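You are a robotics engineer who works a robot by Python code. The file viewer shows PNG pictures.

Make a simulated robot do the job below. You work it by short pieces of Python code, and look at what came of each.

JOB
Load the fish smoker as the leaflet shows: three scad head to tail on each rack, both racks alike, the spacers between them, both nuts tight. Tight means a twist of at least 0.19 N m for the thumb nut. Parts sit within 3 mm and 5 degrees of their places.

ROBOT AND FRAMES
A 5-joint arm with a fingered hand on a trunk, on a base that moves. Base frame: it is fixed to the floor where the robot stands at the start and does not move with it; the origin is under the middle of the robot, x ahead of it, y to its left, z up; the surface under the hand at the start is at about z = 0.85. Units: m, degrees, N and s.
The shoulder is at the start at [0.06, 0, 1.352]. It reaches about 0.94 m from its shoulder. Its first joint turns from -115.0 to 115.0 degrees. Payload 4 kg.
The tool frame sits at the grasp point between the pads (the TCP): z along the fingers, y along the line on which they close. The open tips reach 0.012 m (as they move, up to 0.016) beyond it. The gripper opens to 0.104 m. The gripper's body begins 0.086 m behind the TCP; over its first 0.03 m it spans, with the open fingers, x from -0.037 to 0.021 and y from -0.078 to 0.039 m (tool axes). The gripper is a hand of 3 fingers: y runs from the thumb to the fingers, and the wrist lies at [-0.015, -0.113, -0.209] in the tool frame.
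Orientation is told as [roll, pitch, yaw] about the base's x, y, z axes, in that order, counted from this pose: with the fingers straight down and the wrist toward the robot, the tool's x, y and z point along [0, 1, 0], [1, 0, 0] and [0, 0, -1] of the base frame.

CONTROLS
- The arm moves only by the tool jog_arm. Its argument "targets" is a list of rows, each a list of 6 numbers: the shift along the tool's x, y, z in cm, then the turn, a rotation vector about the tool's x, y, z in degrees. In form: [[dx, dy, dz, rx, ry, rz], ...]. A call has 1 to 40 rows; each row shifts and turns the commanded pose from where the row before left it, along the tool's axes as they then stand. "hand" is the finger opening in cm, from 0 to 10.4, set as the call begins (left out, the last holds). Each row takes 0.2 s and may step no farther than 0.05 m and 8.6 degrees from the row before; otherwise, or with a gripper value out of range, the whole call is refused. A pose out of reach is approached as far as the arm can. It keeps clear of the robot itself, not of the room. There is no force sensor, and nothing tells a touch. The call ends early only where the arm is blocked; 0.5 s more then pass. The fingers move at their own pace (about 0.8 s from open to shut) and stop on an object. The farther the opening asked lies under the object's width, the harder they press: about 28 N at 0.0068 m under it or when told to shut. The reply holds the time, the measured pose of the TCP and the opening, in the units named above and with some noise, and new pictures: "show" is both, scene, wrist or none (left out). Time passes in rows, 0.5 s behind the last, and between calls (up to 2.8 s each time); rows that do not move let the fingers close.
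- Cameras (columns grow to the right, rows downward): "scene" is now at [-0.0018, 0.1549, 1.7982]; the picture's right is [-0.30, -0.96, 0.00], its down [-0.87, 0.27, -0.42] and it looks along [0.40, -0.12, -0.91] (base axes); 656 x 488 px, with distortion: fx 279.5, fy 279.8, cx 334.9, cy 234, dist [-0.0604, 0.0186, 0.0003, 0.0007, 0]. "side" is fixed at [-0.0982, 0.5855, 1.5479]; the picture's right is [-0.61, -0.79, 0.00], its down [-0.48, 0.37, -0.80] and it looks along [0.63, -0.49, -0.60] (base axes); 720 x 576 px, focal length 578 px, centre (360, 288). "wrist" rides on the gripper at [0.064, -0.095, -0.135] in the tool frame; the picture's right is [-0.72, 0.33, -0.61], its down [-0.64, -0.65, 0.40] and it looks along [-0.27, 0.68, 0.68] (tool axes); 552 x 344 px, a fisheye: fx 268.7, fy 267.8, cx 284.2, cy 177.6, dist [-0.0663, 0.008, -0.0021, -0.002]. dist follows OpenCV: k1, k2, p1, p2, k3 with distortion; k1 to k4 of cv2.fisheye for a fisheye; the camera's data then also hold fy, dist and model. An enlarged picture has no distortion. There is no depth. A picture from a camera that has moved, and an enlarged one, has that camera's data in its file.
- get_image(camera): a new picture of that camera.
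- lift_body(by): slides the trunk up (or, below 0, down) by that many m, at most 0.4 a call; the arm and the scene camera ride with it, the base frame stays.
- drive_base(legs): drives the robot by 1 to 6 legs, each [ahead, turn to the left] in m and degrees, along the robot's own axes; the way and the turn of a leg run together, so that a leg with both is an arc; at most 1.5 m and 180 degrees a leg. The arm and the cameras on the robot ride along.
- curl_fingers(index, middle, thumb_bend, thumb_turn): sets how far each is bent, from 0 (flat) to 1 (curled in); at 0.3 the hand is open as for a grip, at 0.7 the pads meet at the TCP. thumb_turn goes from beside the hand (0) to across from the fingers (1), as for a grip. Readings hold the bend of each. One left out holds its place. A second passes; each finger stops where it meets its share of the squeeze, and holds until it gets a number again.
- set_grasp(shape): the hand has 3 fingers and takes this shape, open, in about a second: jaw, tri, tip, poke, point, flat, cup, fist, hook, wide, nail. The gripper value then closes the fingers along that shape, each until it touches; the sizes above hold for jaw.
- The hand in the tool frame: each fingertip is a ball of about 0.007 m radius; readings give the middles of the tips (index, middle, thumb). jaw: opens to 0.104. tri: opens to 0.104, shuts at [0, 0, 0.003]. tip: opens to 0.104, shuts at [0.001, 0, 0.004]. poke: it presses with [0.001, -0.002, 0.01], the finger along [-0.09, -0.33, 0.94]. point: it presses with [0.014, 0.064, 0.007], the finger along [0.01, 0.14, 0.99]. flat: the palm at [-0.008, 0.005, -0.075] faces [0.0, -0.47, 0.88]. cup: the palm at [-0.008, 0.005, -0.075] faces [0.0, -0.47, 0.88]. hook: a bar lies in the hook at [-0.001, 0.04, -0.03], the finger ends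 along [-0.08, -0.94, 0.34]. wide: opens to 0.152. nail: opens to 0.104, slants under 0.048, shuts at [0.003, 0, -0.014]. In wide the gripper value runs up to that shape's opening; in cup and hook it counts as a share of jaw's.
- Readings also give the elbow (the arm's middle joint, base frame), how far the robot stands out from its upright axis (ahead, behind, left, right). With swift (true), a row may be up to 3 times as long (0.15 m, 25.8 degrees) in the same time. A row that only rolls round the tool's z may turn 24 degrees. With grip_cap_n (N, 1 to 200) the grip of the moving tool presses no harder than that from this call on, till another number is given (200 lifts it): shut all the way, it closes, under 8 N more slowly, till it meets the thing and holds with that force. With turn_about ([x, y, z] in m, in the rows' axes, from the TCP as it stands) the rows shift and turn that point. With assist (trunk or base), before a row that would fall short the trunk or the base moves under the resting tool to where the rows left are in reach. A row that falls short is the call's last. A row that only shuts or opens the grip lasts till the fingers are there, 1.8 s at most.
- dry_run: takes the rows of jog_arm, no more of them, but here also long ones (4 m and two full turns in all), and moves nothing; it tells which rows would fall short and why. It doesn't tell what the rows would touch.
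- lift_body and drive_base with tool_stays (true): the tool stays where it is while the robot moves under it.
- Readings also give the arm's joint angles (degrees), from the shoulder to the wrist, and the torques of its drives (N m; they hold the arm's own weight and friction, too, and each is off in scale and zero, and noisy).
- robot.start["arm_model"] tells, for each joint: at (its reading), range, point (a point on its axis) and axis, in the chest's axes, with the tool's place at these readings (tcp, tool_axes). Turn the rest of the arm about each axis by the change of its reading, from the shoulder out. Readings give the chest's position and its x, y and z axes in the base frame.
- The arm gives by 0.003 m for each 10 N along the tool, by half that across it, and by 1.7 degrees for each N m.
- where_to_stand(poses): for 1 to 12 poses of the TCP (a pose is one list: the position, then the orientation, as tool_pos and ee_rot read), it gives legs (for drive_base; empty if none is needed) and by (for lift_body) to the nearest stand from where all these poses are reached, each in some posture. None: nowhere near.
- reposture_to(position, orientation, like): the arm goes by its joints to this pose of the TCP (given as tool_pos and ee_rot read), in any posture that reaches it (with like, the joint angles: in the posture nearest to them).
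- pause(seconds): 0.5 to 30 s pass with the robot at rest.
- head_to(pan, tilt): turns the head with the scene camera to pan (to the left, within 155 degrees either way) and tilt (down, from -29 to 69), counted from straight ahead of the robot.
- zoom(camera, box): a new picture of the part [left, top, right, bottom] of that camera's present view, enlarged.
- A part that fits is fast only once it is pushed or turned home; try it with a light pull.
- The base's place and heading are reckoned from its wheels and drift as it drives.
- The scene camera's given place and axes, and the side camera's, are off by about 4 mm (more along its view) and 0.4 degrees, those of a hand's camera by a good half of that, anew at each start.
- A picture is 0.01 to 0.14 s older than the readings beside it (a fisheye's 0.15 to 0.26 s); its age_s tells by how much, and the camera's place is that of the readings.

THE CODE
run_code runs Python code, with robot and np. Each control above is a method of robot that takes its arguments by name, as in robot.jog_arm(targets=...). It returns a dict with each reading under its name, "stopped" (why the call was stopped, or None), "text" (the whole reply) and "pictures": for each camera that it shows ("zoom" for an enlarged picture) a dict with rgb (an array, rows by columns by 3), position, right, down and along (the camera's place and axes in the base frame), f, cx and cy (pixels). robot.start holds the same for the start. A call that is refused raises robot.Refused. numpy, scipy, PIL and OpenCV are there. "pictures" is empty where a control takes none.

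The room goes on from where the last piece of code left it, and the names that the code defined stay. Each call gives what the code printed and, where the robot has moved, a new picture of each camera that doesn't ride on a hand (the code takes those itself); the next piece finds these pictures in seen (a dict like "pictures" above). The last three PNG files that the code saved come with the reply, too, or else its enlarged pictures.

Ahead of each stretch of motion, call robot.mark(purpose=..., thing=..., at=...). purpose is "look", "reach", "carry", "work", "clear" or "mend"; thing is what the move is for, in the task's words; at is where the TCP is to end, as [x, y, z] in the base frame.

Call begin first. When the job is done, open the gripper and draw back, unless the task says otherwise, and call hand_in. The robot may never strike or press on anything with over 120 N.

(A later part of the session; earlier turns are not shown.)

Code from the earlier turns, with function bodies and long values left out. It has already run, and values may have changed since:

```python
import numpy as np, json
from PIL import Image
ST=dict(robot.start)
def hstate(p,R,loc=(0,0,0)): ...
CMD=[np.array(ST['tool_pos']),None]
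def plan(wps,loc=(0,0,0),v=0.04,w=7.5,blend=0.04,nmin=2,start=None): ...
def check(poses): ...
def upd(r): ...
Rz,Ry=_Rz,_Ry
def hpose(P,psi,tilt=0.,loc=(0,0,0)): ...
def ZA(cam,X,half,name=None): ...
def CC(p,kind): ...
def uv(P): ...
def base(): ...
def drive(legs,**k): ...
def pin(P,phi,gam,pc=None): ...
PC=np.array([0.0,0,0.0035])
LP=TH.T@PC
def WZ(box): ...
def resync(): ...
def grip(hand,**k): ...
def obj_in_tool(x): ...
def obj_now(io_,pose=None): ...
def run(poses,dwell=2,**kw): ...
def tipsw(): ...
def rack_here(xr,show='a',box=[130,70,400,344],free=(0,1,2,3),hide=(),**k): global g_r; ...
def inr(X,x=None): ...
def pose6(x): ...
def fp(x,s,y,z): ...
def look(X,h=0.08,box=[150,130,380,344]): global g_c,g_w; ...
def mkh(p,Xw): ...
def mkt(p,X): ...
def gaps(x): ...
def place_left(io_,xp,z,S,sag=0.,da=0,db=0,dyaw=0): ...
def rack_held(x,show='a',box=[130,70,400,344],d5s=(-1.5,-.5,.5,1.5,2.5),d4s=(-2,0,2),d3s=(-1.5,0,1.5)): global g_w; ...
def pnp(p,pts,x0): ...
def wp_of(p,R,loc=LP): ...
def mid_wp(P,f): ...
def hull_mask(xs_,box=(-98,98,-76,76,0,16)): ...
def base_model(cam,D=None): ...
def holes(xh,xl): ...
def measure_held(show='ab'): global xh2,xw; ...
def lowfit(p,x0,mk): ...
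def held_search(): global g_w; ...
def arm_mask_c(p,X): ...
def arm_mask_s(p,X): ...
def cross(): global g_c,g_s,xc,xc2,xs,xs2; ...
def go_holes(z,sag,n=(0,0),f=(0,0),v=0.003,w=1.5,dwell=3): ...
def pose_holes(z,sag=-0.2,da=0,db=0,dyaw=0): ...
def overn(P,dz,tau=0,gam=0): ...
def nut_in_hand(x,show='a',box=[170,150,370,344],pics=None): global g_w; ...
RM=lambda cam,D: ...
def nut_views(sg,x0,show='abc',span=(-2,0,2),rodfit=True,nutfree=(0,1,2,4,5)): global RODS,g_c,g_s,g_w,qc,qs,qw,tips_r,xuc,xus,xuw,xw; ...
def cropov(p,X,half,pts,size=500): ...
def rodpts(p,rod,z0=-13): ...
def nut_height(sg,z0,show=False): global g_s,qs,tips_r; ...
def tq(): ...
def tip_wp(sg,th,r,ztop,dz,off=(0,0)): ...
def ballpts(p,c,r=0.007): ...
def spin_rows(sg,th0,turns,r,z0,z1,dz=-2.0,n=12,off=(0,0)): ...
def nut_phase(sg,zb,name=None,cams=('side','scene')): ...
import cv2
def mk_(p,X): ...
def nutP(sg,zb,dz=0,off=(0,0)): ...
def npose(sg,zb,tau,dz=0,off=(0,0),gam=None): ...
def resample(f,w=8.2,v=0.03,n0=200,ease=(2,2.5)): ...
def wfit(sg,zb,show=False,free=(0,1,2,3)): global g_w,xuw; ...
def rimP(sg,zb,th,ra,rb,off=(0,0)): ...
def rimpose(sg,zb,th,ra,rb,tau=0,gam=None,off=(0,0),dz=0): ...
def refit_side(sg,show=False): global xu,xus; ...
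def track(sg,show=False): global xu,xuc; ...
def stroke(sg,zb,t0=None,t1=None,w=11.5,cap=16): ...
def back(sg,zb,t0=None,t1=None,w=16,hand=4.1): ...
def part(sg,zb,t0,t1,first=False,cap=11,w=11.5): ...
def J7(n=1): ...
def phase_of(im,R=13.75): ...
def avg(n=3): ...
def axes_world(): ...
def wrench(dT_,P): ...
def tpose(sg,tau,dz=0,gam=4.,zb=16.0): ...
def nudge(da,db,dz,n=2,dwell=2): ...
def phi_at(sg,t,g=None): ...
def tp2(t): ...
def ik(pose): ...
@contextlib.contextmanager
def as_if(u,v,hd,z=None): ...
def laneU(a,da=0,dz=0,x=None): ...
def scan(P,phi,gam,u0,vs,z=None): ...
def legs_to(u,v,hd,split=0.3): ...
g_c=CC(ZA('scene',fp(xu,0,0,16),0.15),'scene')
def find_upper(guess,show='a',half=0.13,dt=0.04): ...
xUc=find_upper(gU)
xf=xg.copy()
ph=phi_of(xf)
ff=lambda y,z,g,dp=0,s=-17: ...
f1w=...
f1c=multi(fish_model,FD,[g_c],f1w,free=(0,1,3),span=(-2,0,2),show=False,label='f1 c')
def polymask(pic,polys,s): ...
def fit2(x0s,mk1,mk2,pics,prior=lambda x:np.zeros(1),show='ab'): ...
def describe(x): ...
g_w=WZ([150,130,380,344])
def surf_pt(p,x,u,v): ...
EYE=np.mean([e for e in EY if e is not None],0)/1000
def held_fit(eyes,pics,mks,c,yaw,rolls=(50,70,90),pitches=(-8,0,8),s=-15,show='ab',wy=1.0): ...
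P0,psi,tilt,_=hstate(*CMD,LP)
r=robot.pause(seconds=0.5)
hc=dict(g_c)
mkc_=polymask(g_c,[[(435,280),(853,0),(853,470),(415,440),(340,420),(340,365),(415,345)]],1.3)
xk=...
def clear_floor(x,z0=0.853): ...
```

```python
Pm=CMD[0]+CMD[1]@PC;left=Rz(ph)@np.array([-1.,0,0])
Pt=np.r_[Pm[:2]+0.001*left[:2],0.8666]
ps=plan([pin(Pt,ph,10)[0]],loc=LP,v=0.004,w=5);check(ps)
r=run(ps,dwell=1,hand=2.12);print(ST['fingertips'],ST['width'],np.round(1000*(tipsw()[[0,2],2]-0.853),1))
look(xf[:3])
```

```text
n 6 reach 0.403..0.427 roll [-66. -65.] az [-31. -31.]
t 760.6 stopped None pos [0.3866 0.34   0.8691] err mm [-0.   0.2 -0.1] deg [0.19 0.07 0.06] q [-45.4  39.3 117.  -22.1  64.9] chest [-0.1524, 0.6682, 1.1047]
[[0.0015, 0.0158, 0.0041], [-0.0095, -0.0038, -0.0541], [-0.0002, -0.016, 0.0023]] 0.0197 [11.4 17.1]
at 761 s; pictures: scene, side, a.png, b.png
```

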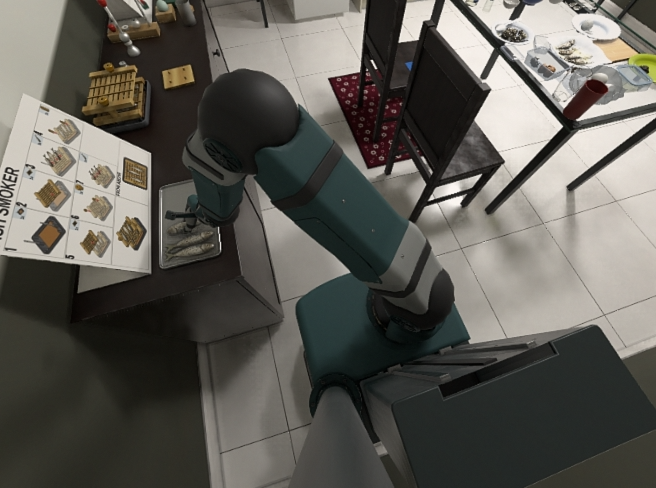

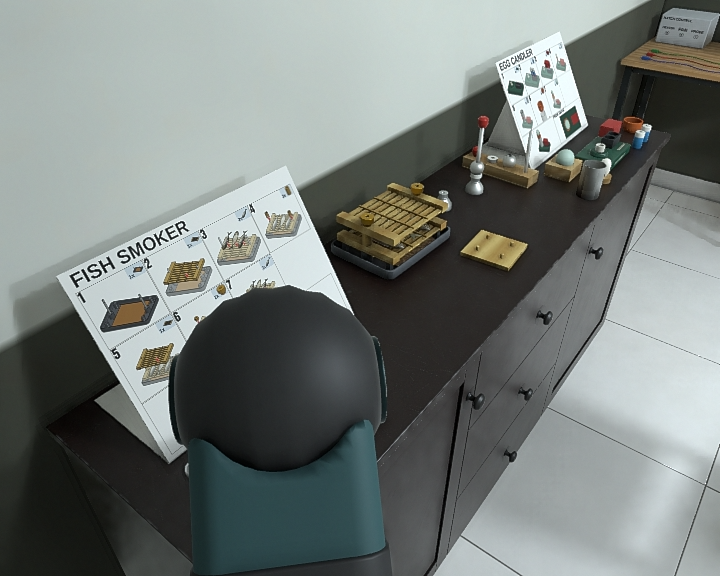

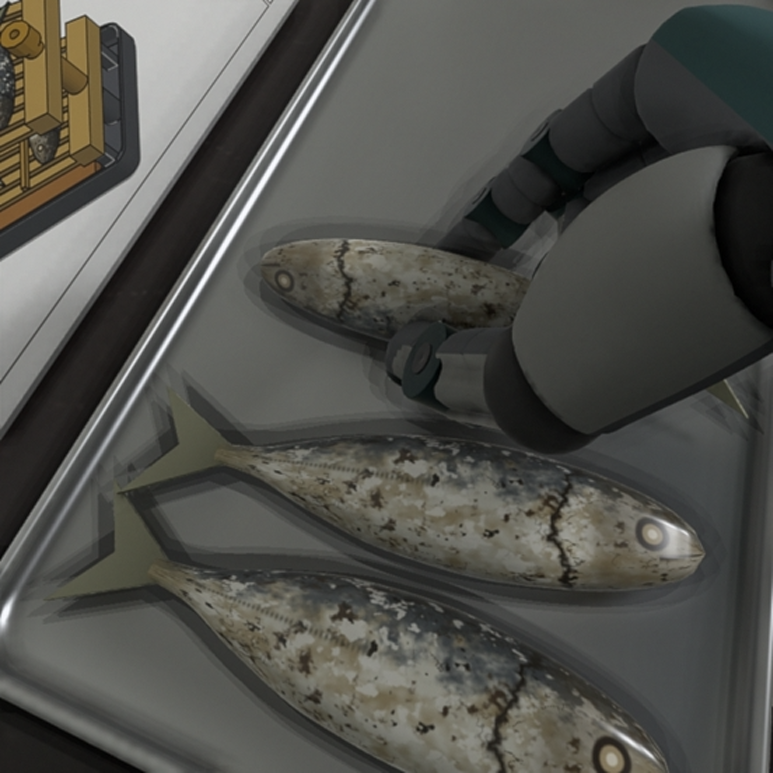

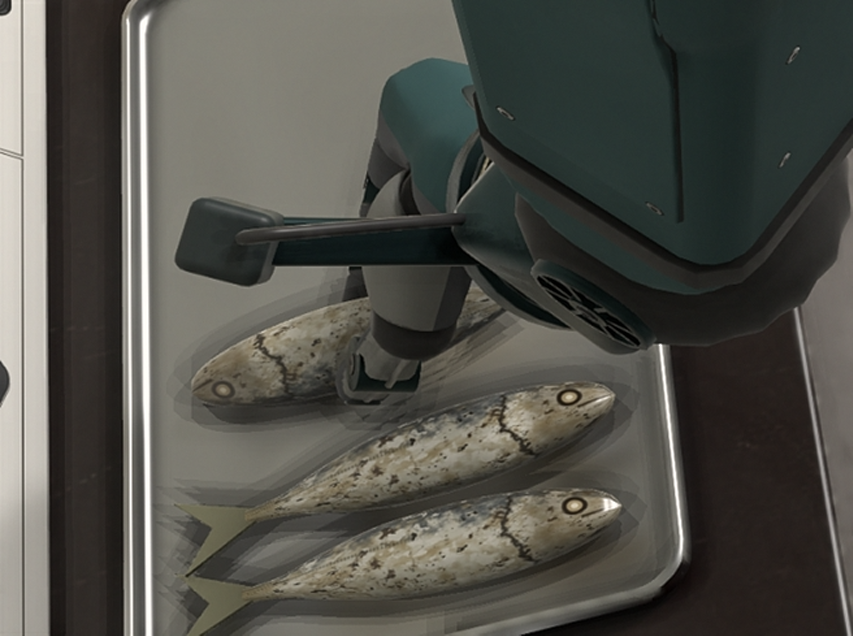

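```python
def hcs(): 
    h=dict(g_c);h['position']=g_c['position']+(f1w-f1c)[:3];return h
hc=hcs();mkc_=polymask(g_c,[[(360,250),(853,0),(853,400),(470,345),(420,410),(335,410),(335,335),(362,325)]],1.3)
xk=held_fit([np.array([284,280])/1.4,np.array([223,390])/1.3],[g_w,hc],[mkh,mkc_],tipsw()[[0,2]].mean(0),194,rolls=(45,60,75),pitches=(-4,0,4));clear_floor(xk)
```

```text
48 [   0.3776    0.338     0.8676 -164.1997   51.2938   -6.7456]
47 [   0.3775    0.338     0.8676 -164.2036   51.3517   -6.6837]
47 [   0.3776    0.338     0.8676 -164.1974   51.3612   -6.7647]
46 [   0.3776    0.338     0.8677 -164.1936   51.5551   -6.902 ]
42 [   0.3774    0.3379    0.869  -163.3685   56.7818   -7.4737]
 [   0.3775    0.3379    0.8675 -164.215    50.9234   -6.4966] n [43, 37] med 0.16 score 48
axis yaw -166.9 pitch(tail up) 5.7 roll 51.1 tips [[-13.1, 15.6, -1.9], [-10.7, -15.7, 3.7]]
belly over floor 1.4 fin 11.1
at 761 s; pictures: a.png, b.png
```

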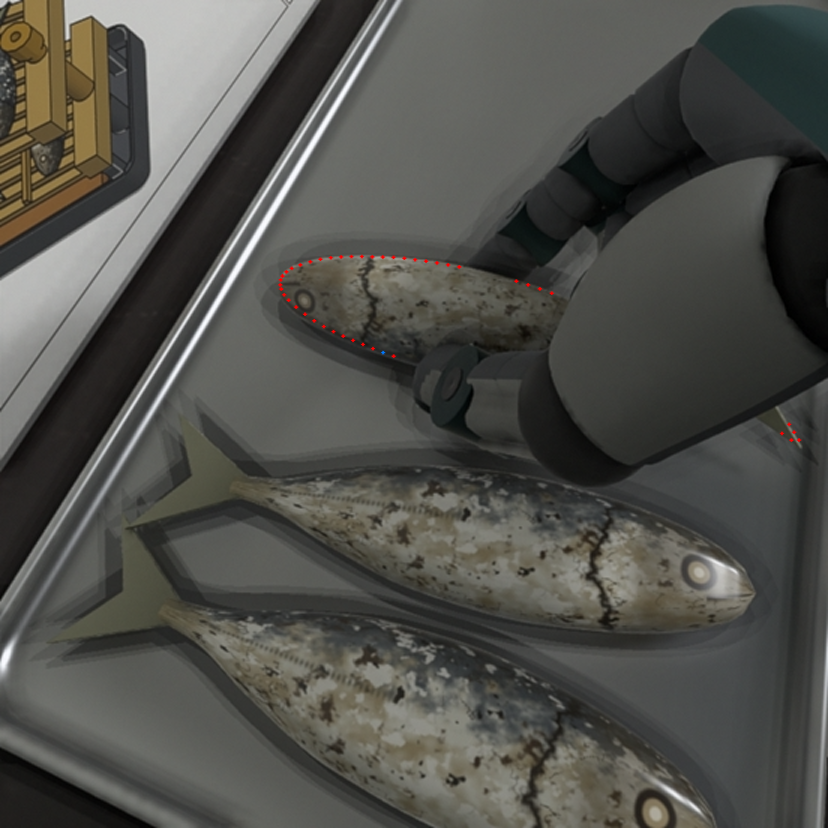

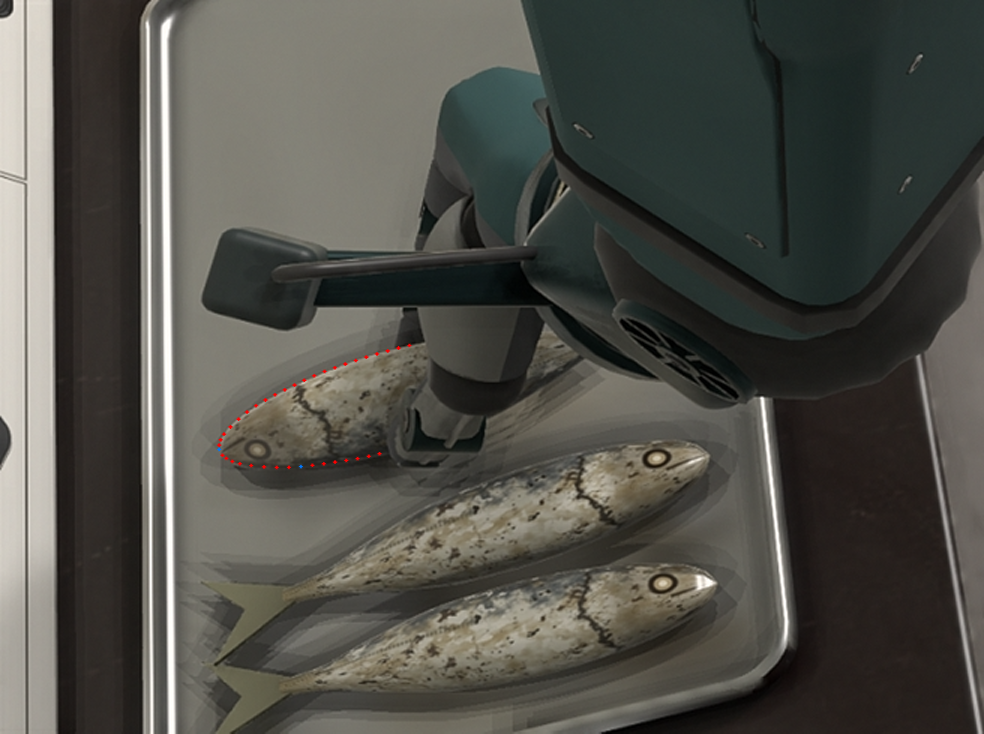

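```python
r=grip(0,grip_cap_n=8);r=robot.pause(seconds=0.5);upd(r);print(ST['fingertips'],ST['width'])
look(xf[:3])
```

```text
t 761.2 width 0.0202 tips [[-0.7, 15.1, 3.5], [-8.2, -3.5, -53.6], [-0.2, -16.0, 2.3]] pos [0.3866, 0.34, 0.869] [  0.84 -17.3   -6.07  -1.    -0.09]
[[-0.0007, 0.0151, 0.0035], [-0.0086, -0.0035, -0.0534], [-0.0002, -0.016, 0.0023]] 0.02
at 762 s; pictures: scene, side, a.png, b.png
```

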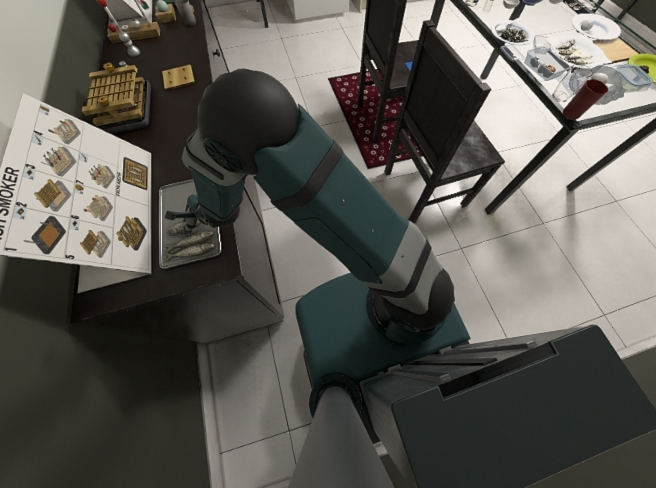

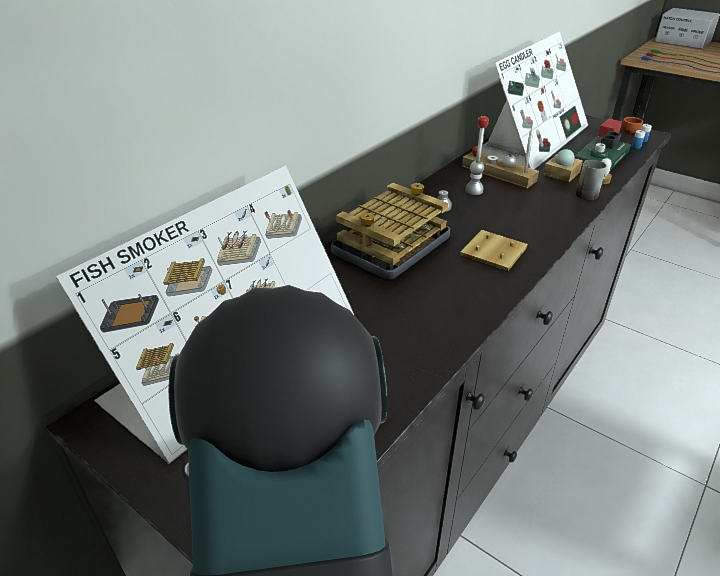

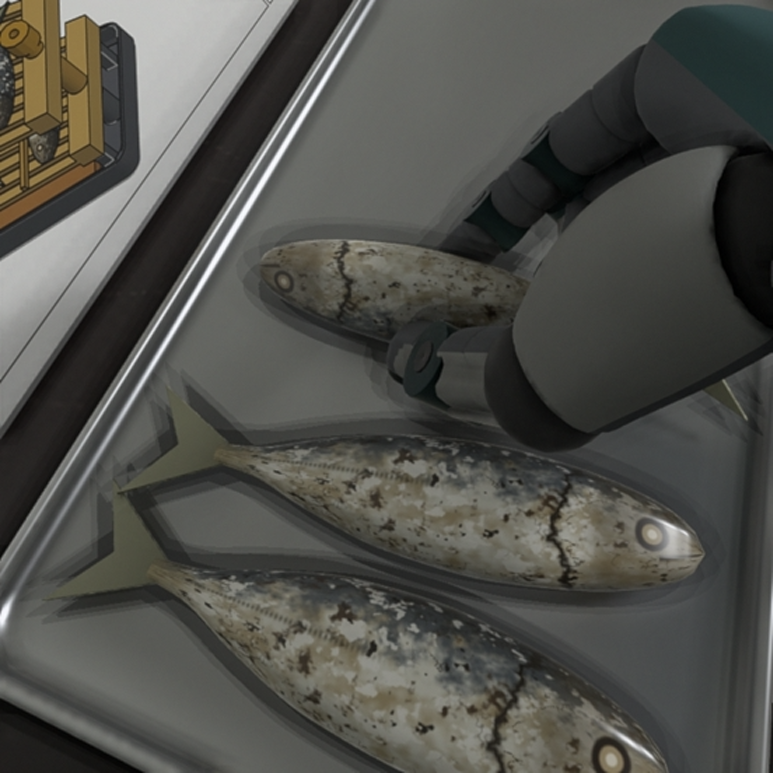

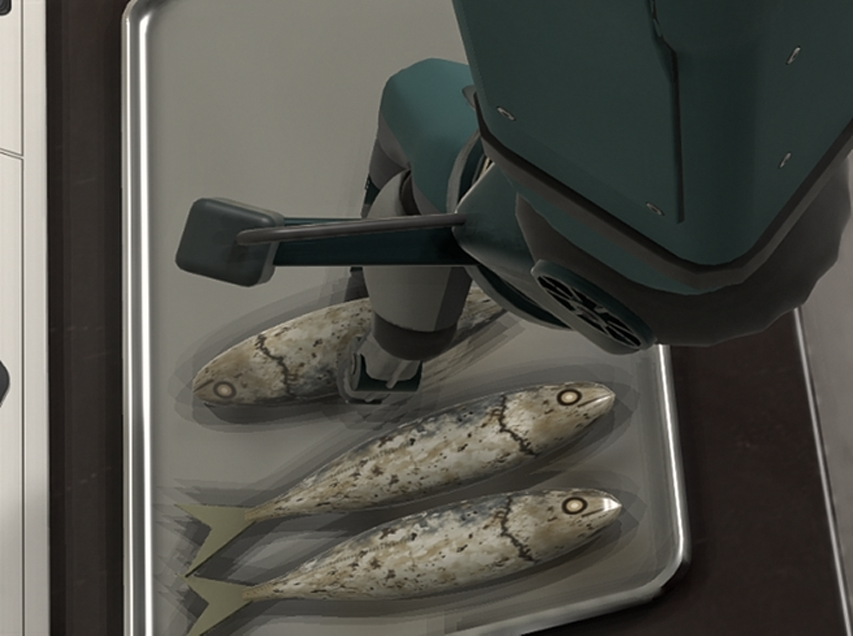

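```python
look(tipsw()[[0,2]].mean(0))
g_ref=WZ([150,130,400,344]);Image.fromarray(g_ref['rgb']).save('c.png')
print(ST['fingertips'],tipsw(),xk,ph)
print({k:v for k,v in ST.items() if k not in('pictures','text')})
```

```text
[[-0.0007, 0.0151, 0.0035], [-0.0086, -0.0035, -0.0534], [-0.0002, -0.016, 0.0023]] [[0.3913 0.3261 0.8635]
 [0.3463 0.3287 0.9037]
 [0.3847 0.3558 0.8701]] [   0.3775    0.3379    0.8675 -164.215    50.9234   -6.4966] -78.1564855574266
{'stopped': None, 'time_s': 761.7, 'tool_pos': [0.3866, 0.34, 0.869], 'ee_rot': [41.4, 10.1, -78.1], 'width': 0.02, 'shape': 'tip', 'bend': [0.64, 0.98, 0.62, 1.0], 'fingertips': [[-0.0007, 0.0151, 0.0035], [-0.0086, -0.0035, -0.0534], [-0.0002, -0.016, 0.0023]], 'joint angles': [-45.4, 39.3, 0.0, 117.0, 0.0, -22.1, 64.9], 'joint torques': [0.76, -17.22, -0.14, -6.14, 0.16, -1.01, -0.1], 'elbow': [0.0699, 0.4833, 1.3435], 'trunk travel left (down, up)': [-0.618, 0.372], 'robot x, y, heading': [-0.1527, 0.6704, -76.1], 'stands out': [0.498, 0.286, 0.461, 0.326], 'chest position': [-0.1524, 0.6682, 1.1047], 'chest axes': [[0.236, -0.9717, 0.0], [0.9717, 0.236, -0.0002], [0.0002, 0.0, 1.0]], 'head pan, tilt': [-17.2, 65.3], 'arm_model': {'at': [32.51, 60.63, 0.0, 145.1, 0.0, -91.32, 2.51], 'range': [[-112.0, 112.0], [-18.0, 155.0], [0.0, 0.0], [2.0, 147.0], [0.0, 0.0], [-115.0, 115.0], [-172.0, 172.0]], 'point': [[0.06, 0.0, -0.0999], [0.06, 0.0, 0.0001], [0.1348, -0.0477, 0.05], [0.3248, -0.1688, 0.1339], [0.3117, -0.1604, 0.0155], [0.2234, -0.1042, -0.2017], [0.2772, -0.1384, -0.2307]], 'axis': [[0.0, 0.0, -1.0], [0.5374, 0.8433, 0.0], [0.0, 0.0, 0.0], [0.5374, 0.8433, 0.0], [0.0, 0.0, 0.0], [0.5374, 0.8433, 0.0], [0.7679, -0.4894, -0.4133]], 'slides': [False, False, False, False, False, False, False], 'tcp': [0.401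, -0.1976, -0.3305], 'tool_axes': [[0.5522, 0.8328, 0.0399], [0.7214, -0.5012, 0.4778], [0.4179, -0.2351, -0.8775]]}, "joints allow a turn about the tool's z of": [0.0, 0.0]}
at 762 s; pictures: a.png, b.png, c.png
```

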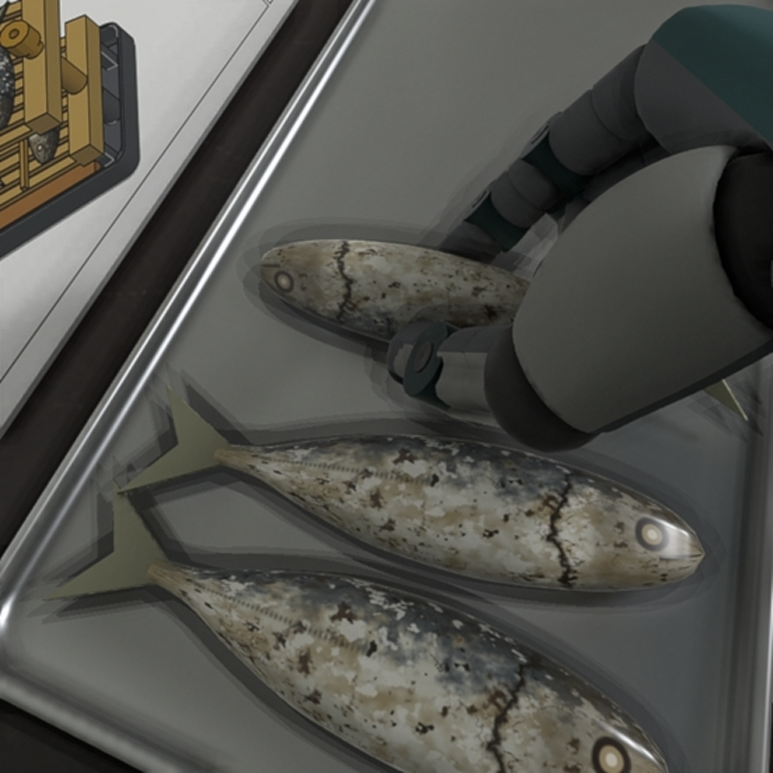

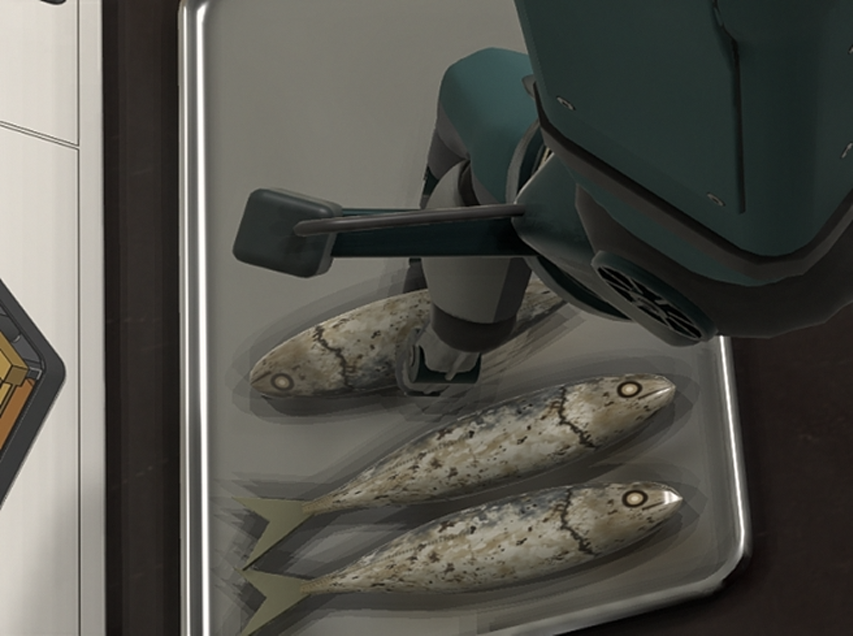

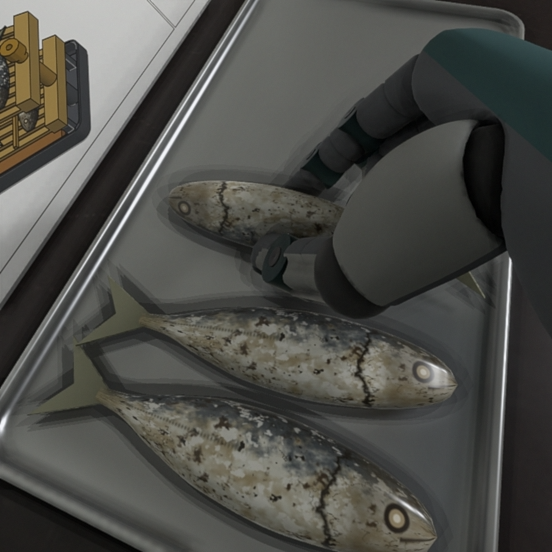

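```python
Pp=CMD[0]+CMD[1]@PC;print(Pp)
robot.mark(purpose='carry',thing='scad for the middle lane of the upper rack',at=[0.704,-0.164,0.945])
ps=plan([pin(Pp+[0,0,0.016],ph,10)[0]],loc=LP,v=0.005);check(ps);r=run(ps,dwell=2)
print(ST['fingertips'])
g1=WZ([150,130,400,344])
Image.fromarray(np.hstack([g_ref['rgb'],g1['rgb']])).save('a.png')
g_c=CC(ZA('scene',Pp,0.08),'scene');Image.fromarray(g_c['rgb']).save('b.png')
```

```text
[0.3888 0.3407 0.8666]
n 6 reach 0.424..0.427 roll [-65. -65.] az [-31. -31.]
t 763.5 stopped None pos [0.3871 0.3394 0.8839] err mm [ 0.5 -0.4 -1.3] deg [ 0.11 -0.05  0.04] q [-45.4  37.2 117.2 -20.3  64.9] chest [-0.1524, 0.6682, 1.1047]
[[-0.0007, 0.0151, 0.0035], [-0.0086, -0.0035, -0.0534], [-0.0002, -0.016, 0.0023]]
at 764 s; pictures: scene, side, a.png, b.png
```

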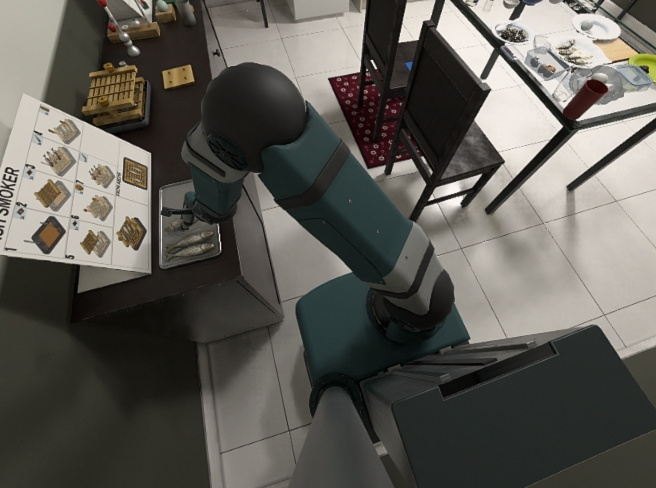

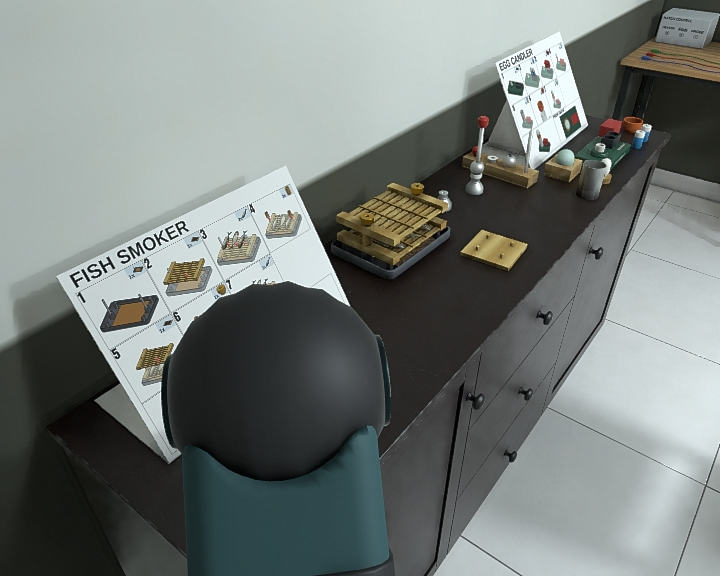

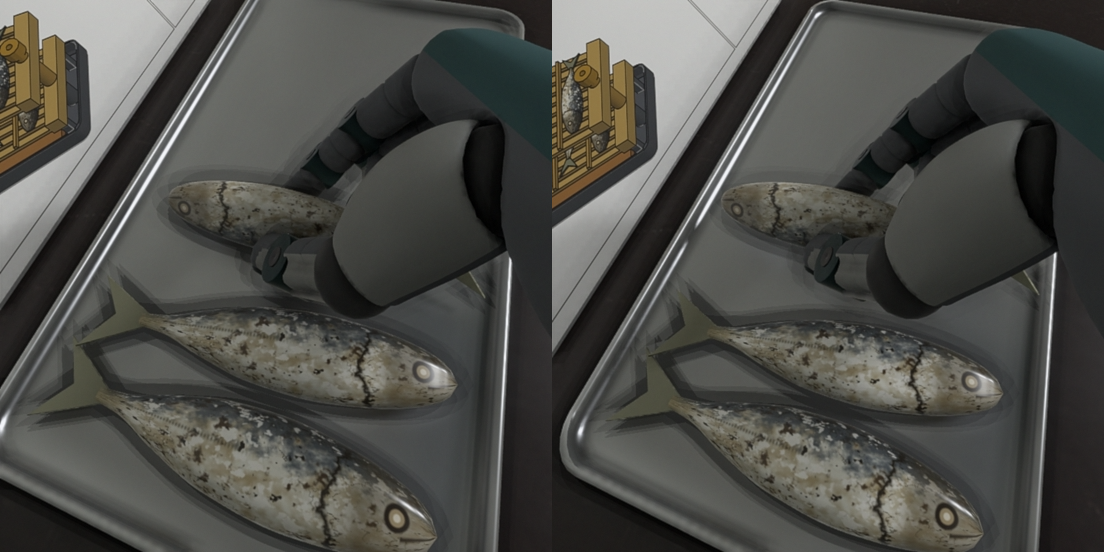

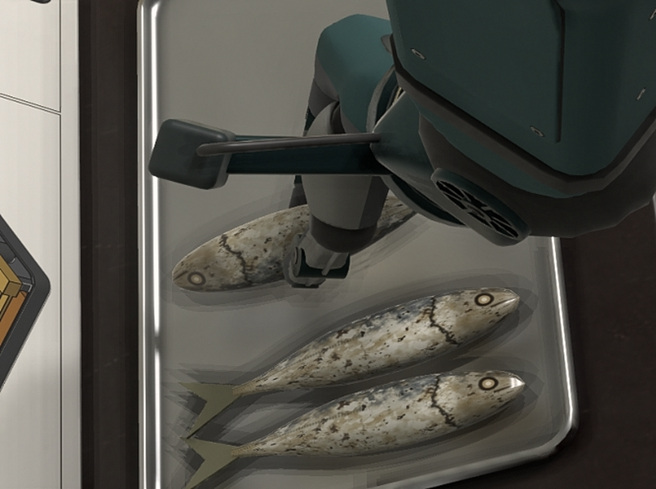

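```python
g2=WZ([150,130,400,344])
def flow(a,b,boxes):
    A=cv2.cvtColor(a['rgb'],cv2.COLOR_RGB2GRAY).astype(np.float32);B=cv2.cvtColor(b['rgb'],cv2.COLOR_RGB2GRAY).astype(np.float32);o=[]
    for (x0,y0,x1,y1) in boxes:
        m=cv2.matchTemplate(B[y0-12:y1+12,x0-12:x1+12],A[y0:y1,x0:x1],cv2.TM_CCOEFF_NORMED);_,mx,_,l=cv2.minMaxLoc(m);i,j=l
        f=lambda a,b,c:0.5*(a-c)/(a-2*b+c)
        try: o.append((round(i-12+f(*m[j,i-1:i+2]),2),round(j-12+f(*m[j-1:j+2,i]),2),round(mx,2)))
        except Exception: o.append((i-12,j-12,round(mx,2)))
    return o
bx=[(175,195,205,222),(205,190,245,230),(270,198,325,225)]
print(flow(g_ref,g1,bx),flow(g1,g2,bx))
ioF=obj_in_tool(np.r_[xk[:3]+[0,0,0.016],xk[3:]])
xU=xUc.copy() if hasattr(xUc,'copy') else np.array(xUc);print(xU,base())
tgt=laneU(0);print(tgt)
xf=obj_now(ioF);describe(xf)
for v in (0.33,0.345,0.36):
  with as_if(0.02,v,-76.1):
    for g in(10,6,2):
        P=fp(tgt,-12,0,5);wp,tau,inf=pin(P,ph+(tgt[3]-193+180)%360-180,g);print(v,g,round(tau,1),{k:round(x,3) for k,x in inf.items()})
```

```text
[(np.float32(0.8), np.float32(1.94), 0.87), (np.float32(-0.07), np.float32(1.13), 0.99), (np.float32(-0.76), np.float32(-0.24), 0.97)] [(np.float32(-0.01), np.float32(-0.0), 1.0), (np.float32(0.0), np.float32(0.04), 1.0), (np.float32(0.01), np.float32(0.03), 1.0)]
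[   0.7042   -0.1642    0.9253 -258.703     0.       -0.    ] [  0.02     0.6873 -76.1   ]
[   0.7042   -0.1642    0.9393 -168.703     0.        0.    ]
axis yaw -166.9 pitch(tail up) 5.7 roll 51.1 tips [[-11.1, 14.7, -2.9], [-10.7, -15.7, 3.7]]
0.33 10 43.1 {'az': np.float64(-31.877), 'roll': np.float64(-66.365), 'lat': np.float64(0.0), 'reach': np.float64(0.702)}
0.33 6 49.1 {'az': np.float64(-31.878), 'roll': np.float64(-67.69), 'lat': np.float64(0.0), 'reach': np.float64(0.683)}
0.33 2 54.4 {'az': np.float64(-31.877), 'roll': np.float64(-68.384), 'lat': np.float64(-0.0), 'reach': np.float64(0.669)}
0.345 10 41.6 {'az': np.float64(-32.543), 'roll': np.float64(-65.02), 'lat': np.float64(0.0), 'reach': np.float64(0.716)}
0.345 6 47.4 {'az': np.float64(-32.545), 'roll': np.float64(-66.257), 'lat': np.float64(0.0), 'reach': np.float64(0.697)}
0.345 2 52.5 {'az': np.float64(-32.546), 'roll': np.float64(-66.902), 'lat': np.float64(-0.0), 'reach': np.float64(0.682)}
0.36 10 40.2 {'az': np.float64(-33.193), 'roll': np.float64(-63.756), 'lat': np.float64(-0.0), 'reach': np.float64(0.73)}
0.36 6 45.8 {'az': np.float64(-33.196), 'roll': np.float64(-64.92), 'lat': np.float64(-0.0), 'reach': np.float64(0.711)}
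0.36 2 50.8 {'az': np.float64(-33.197), 'roll': np.float64(-65.524), 'lat': np.float64(0.0), 'reach': np.float64(0.696)}
at 764 s; pictures: 1765_zoom.png
```

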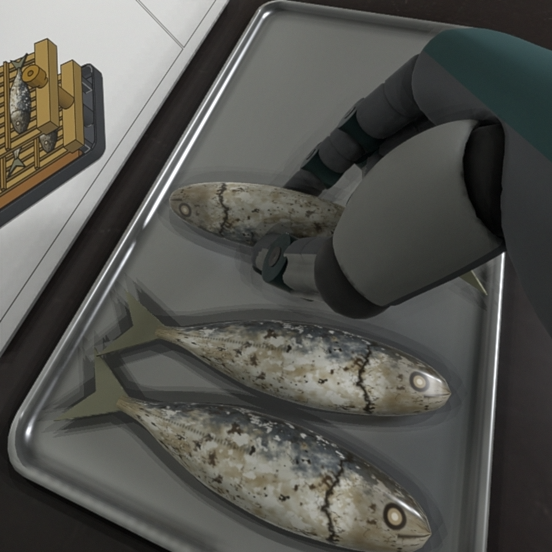

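```python
Pp=CMD[0]+CMD[1]@PC
ps=plan([pin(np.r_[Pp[:2],0.92],ph,10)[0]],loc=LP,v=0.012);check(ps);r=run(ps,dwell=0)
g3=WZ([150,130,400,344]);print(flow(g2,g3,bx),ST['fingertips'])
L=legs_to(0.02,0.335,-76.1);print(L)
if max(abs(a) for f_ in flow(g2,g3,bx)[1:] for a in f_[:2])<2:
    d=base()[1]-0.335
    drive([[float(d),0.0]])
    g4=WZ([150,130,400,344]);print(flow(g3,g4,bx),ST['fingertips'])
    Image.fromarray(np.hstack([g3['rgb'],g4['rgb']])).save('a.png')
```

```text
n 5 reach 0.421..0.424 roll [-65. -65.] az [-31. -31.]
t 764.9 stopped None pos [0.387  0.338  0.9209] err mm [ 0.4 -1.8 -1.7] deg [0.09 0.05 0.06] q [-45.4  31.7 117.9 -15.5  64.8] chest [-0.1525, 0.6682, 1.1047]
[(np.float32(0.14), np.float32(-0.25), 0.55), (np.float32(0.0), np.float32(0.11), 1.0), (np.float32(-0.04), np.float32(0.02), 0.99)] [[-0.0007, 0.0151, 0.0035], [-0.0086, -0.0035, -0.0534], [-0.0002, -0.016, 0.0023]]
[[0.10568566895743577, 1.1939464136447442], [0.24659989423401676, -1.1939464141799856]]
t 767.2 stopped None base u,v,heading [  0.0141   0.3343 -76.7   ] shoulder [0.0127 0.2771] tool [0.4669, -0.0015, 0.9229] err [-0.1 -0.9  0.2]
[(np.float32(8.29), np.float32(-8.54), 0.15), (np.float32(0.01), np.float32(0.2), 0.94), (np.float32(-0.06), np.float32(0.11), 0.98)] [[-0.0007, 0.0151, 0.0035], [-0.0086, -0.0035, -0.0534], [-0.0002, -0.016, 0.0023]]
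at 767 s; pictures: scene, side, a.png
```

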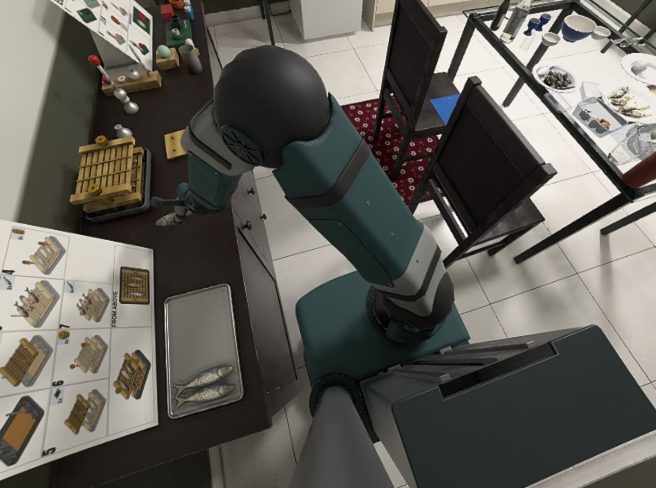

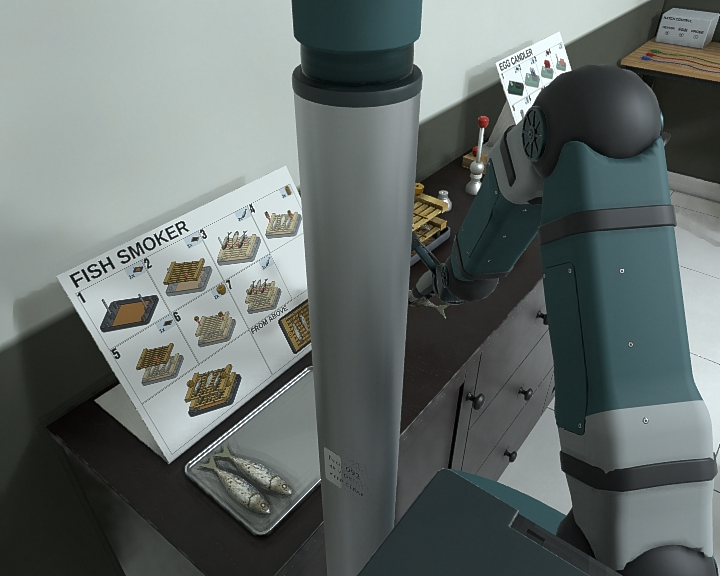

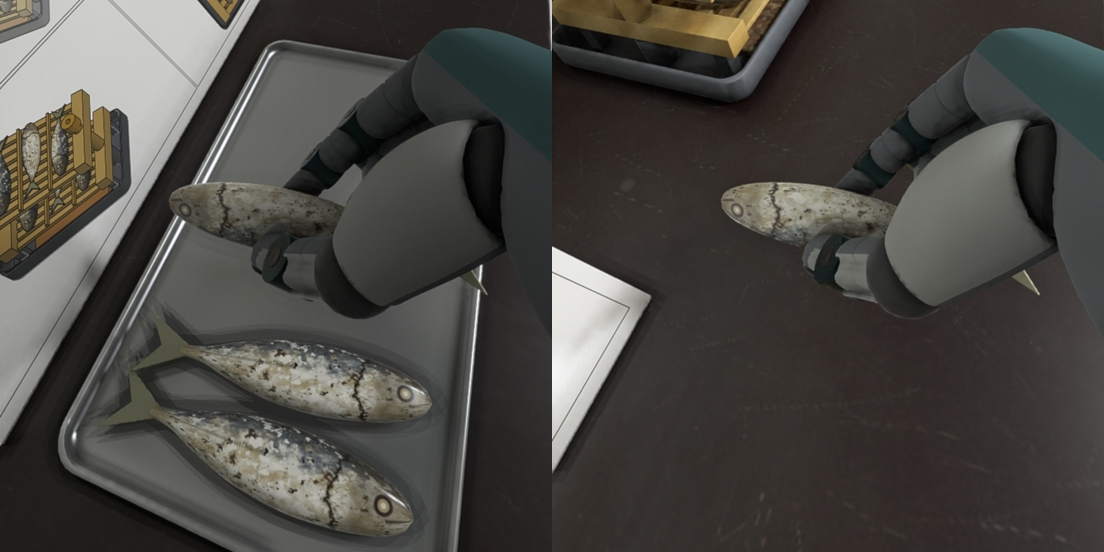

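```python
resync()
xU=find_upper(xU);print(xU,uv(xU[:3]))
xf=obj_now(ioF);describe(xf);print(xf)
tgt=laneU(0)
for g in(10,6,2,0):
    P=fp(tgt,-12,0,5);wp,tau,inf=pin(P,ph+(tgt[3]-193+180)%360-180,g);print(g,round(tau,1),{k:round(float(x),3) for k,x in inf.items()})
```

```text
resync [-0.5 -0.7 -0.8] [ 0.16  0.12 -0.03]
upper c 2451 [   0.7008   -0.1644    0.9253 -258.8477    0.       -0.    ] n [279] med 0.18 score 169 {}
[   0.7008   -0.1644    0.9253 -258.8477    0.       -0.    ] [ 0.6373 -0.3346]
axis yaw -167.1 pitch(tail up) 5.8 roll 51.0 tips [[-11.1, 14.7, -3.0], [-10.7, -15.7, 3.7]]
[   0.4573   -0.0031    0.9203 -164.402    50.7634   -6.5902]
10 43.1 {'az': -32.012, 'roll': -66.384, 'lat': 0.0, 'reach': 0.708}
6 49.1 {'az': -32.013, 'roll': -67.709, 'lat': 0.0, 'reach': 0.689}
2 54.4 {'az': -32.013, 'roll': -68.404, 'lat': -0.0, 'reach': 0.676}
0 56.8 {'az': -32.013, 'roll': -68.492, 'lat': -0.0, 'reach': 0.67}
at 767 s; pictures: a.png
```

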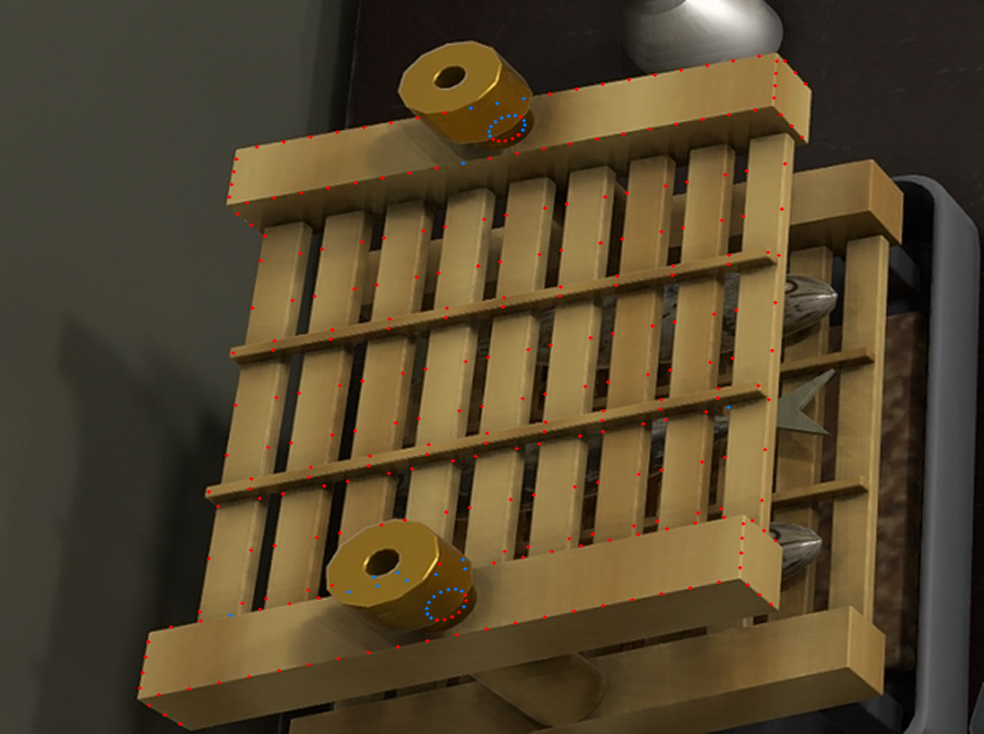

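```python
def axis_of(x):
    t,R=pose6(x);ax=R[:,0];side=np.cross([0,0,1],ax);side/=np.linalg.norm(side);up=np.cross(ax,side)
    return np.degrees(np.arctan2(ax[1],ax[0])),np.degrees(np.arcsin(ax[2])),np.degrees(np.arctan2(R[:,1]@up,R[:,1]@side))
def place_pose(io,P,yaw,gam,phi=-78.):
    Pp=np.array(P,float).copy()
    for k in range(8):
        wp,tau,inf=pin(Pp,phi,gam);pose=hpose(*wp,LP);x=obj_now(io,pose);y,pt,ro=axis_of(x)
        phi+=(yaw-y+180)%360-180;Pp=Pp+P-x[:3]
    return wp,dict(phi=round(phi,1),tau=round(tau,1),pitch=round(pt,1),roll=round(ro,1),reach=round(inf['reach'],3))
for g in(8,7,6,5): print(g,place_pose(ioF,fp(xU,9,0,18),tgt[3],g)[1])
wH=place_pose(ioF,fp(xU,9,0,42),tgt[3],6.5)[0]
w1=place_pose(ioF,fp(xU,25,165,62),tgt[3],8)[0];w2=place_pose(ioF,fp(xU,10,35,60),tgt[3],7)[0]
print(inr(CMD[0],xU))
ps=plan([w1,w2,wH],loc=LP,v=0.025,blend=0.05);check(ps)
Pm=np.array([[s,y,0] for s,y in[(-65,0),(0,0),(68,16),(68,-16)]])/1e3
for p in ps:
    x=obj_now(ioF,p);t,R=pose6(x);print(inr(Pm@R.T+t,xU).tolist())
```

```text
8 {'phi': np.float64(-79.3), 'tau': 45.5, 'pitch': np.float64(1.6), 'roll': np.float64(53.2), 'reach': np.float64(0.694)}
7 {'phi': np.float64(-79.1), 'tau': 46.5, 'pitch': np.float64(0.6), 'roll': np.float64(54.2), 'reach': np.float64(0.69)}
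6 {'phi': np.float64(-79.0), 'tau': 47.6, 'pitch': np.float64(-0.5), 'roll': np.float64(55.2), 'reach': np.float64(0.686)}
5 {'phi': np.float64(-78.9), 'tau': 48.8, 'pitch': np.float64(-1.7), 'roll': np.float64(56.2), 'reach': np.float64(0.683)}
[205.3 198.4  -3.4]
n 16 reach 0.430..0.688 roll [-64. -66.] az [-32. -32.]
[[198.0, 140.9, -8.6], [196.3, 205.5, -1.6], [184.5, 271.5, 18.1], [204.5, 274.7, -6.6]]
[[179.5, 136.7, -2.7], [178.0, 201.2, 5.2], [166.6, 267.0, 25.9], [186.4, 270.4, 1.1]]
[[156.3, 131.5, 4.7], [155.2, 195.8, 13.7], [144.2, 261.2, 35.6], [163.9, 265.1, 10.6]]
[[133.2, 126.2, 12.2], [132.4, 190.4, 22.2], [121.7, 255.5, 45.2], [141.3, 259.7, 20.2]]
[[110.2, 121.0, 19.6], [109.6, 185.0, 30.7], [99.2, 249.8, 54.7], [118.7, 254.3, 29.7]]
[[87.1, 115.7, 27.2], [86.7, 179.6, 39.1], [76.6, 244.0, 64.2], [96.0, 248.9, 39.2]]
[[64.2, 110.2, 34.7], [64.0, 173.9, 47.6], [54.0, 238.0, 73.5], [73.4, 243.1, 48.5]]
[[43.1, 99.3, 41.8], [43.0, 163.0, 55.0], [33.3, 227.0, 81.2], [52.5, 232.2, 56.2]]
[[27.6, 80.5, 47.3], [27.6, 144.3, 59.8], [18.1, 208.6, 85.3], [37.3, 213.5, 60.2]]
[[20.0, 56.7, 50.5], [20.1, 120.8, 61.3], [10.6, 185.7, 85.2], [29.7, 190.0, 59.9]]
[[17.0, 31.7, 52.2], [17.1, 96.1, 60.9], [7.7, 161.8, 82.9], [26.6, 165.2, 57.3]]
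[[14.2, 6.7, 53.7], [14.2, 71.4, 60.4], [4.9, 137.7, 80.3], [23.7, 140.3, 54.6]]
[[11.6, -18.2, 53.9], [11.6, 46.7, 58.6], [2.3, 113.6, 76.4], [21.1, 115.4, 50.5]]
[[9.7, -42.6, 50.9], [9.7, 22.4, 53.3], [0.4, 89.9, 68.8], [19.0, 90.8, 42.8]]
[[9.2, -57.6, 45.0], [9.2, 7.4, 45.8], [-0.0, 75.3, 59.7], [18.5, 75.6, 33.6]]
[[9.0, -65.0, 42.0], [9.0, -0.0, 42.0], [-0.2, 68.0, 55.1], [18.3, 68.0, 29.0]]
at 767 s; pictures: none, as the robot has not moved
```

```python
robot.mark(purpose='carry',thing='scad for the middle lane of the upper rack',at=[float(a) for a in fp(xU,9,-11,18)])
r=run(ps,dwell=2)
g5=WZ([150,130,400,344]);print(flow(g4,g5,bx),ST['fingertips'])
xf=obj_now(ioF)
xUw=rack_here(np.r_[xU[:2],0.9265,xU[3:]],hide=[xf],zs=(-2,0,2));print(xUw,(xUw-xU)[:3]*1000)
look2=Image.fromarray(g5['rgb']).save('b.png')
```

```text
t 771.0 stopped None pos [ 0.7077 -0.1539  0.9693] err mm [-0.3  0.  -0.5] deg [-0.08 -0.13  0.06] q [-45.1  72.7  32.5  22.   66.6] chest [-0.0708, 0.3294, 1.1046]
[(np.float32(2.97), np.float32(10.94), 0.58), (-1, 12, 0.57), (np.float32(-3.95), np.float32(4.32), 0.73)] [[0.0014, 0.0138, 0.0042], [-0.0086, -0.0031, -0.0551], [0.001, -0.0135, 0.0024]]
rack 1325 [   0.6971   -0.1659    0.9241 -258.8902    0.       -0.    ] n [125] med 0.11 score 92 {}
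[   0.6971   -0.1659    0.9241 -258.8902    0.       -0.    ] [-3.6664 -1.4698 -1.1741]
at 771 s; pictures: scene, side, a.png, b.png
```

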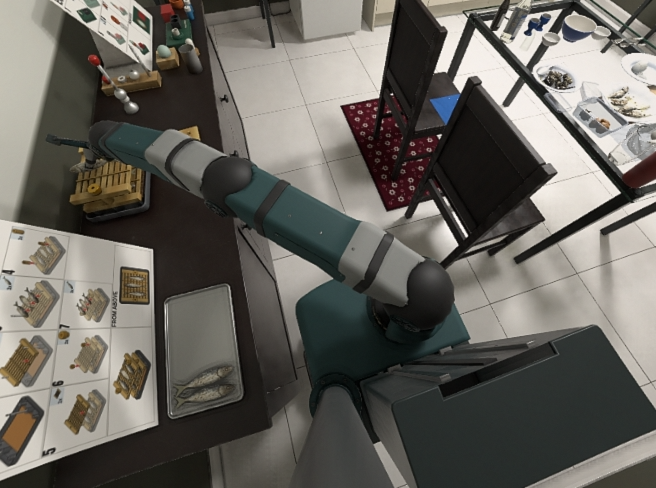

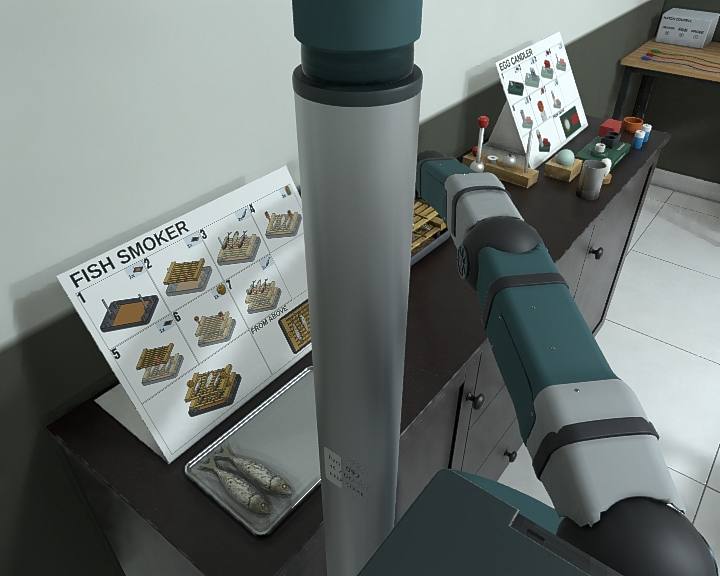

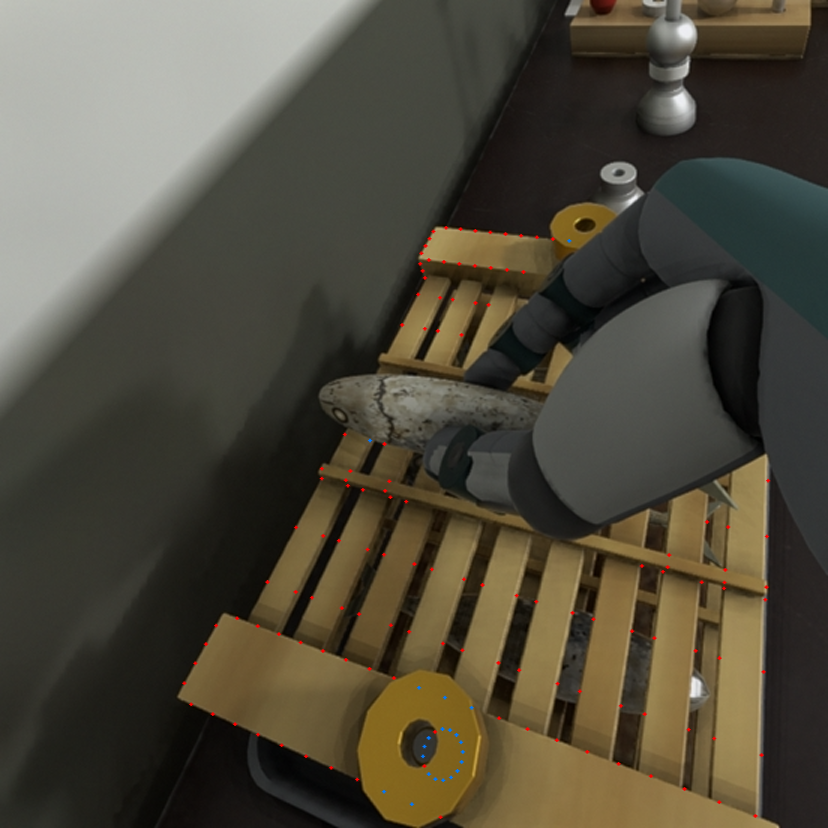

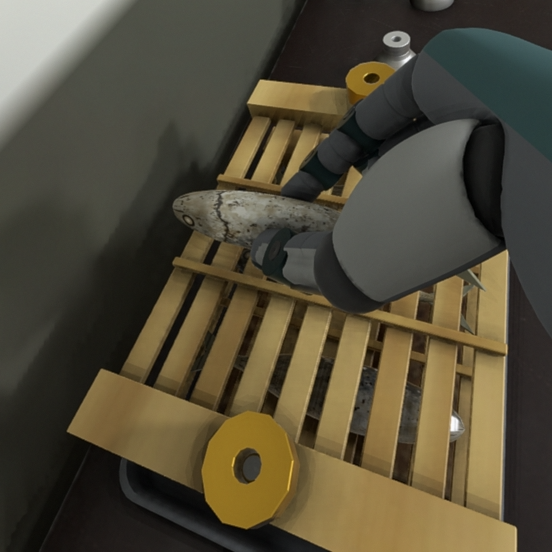

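```python
xU_scene=xU.copy();xU=xUw.copy()
look(tipsw()[[0,2]].mean(0),0.09)
print(EYE)
```

```text
[-0.0545 -0.001   0.005 ]
at 771 s; pictures: a.png, b.png
```

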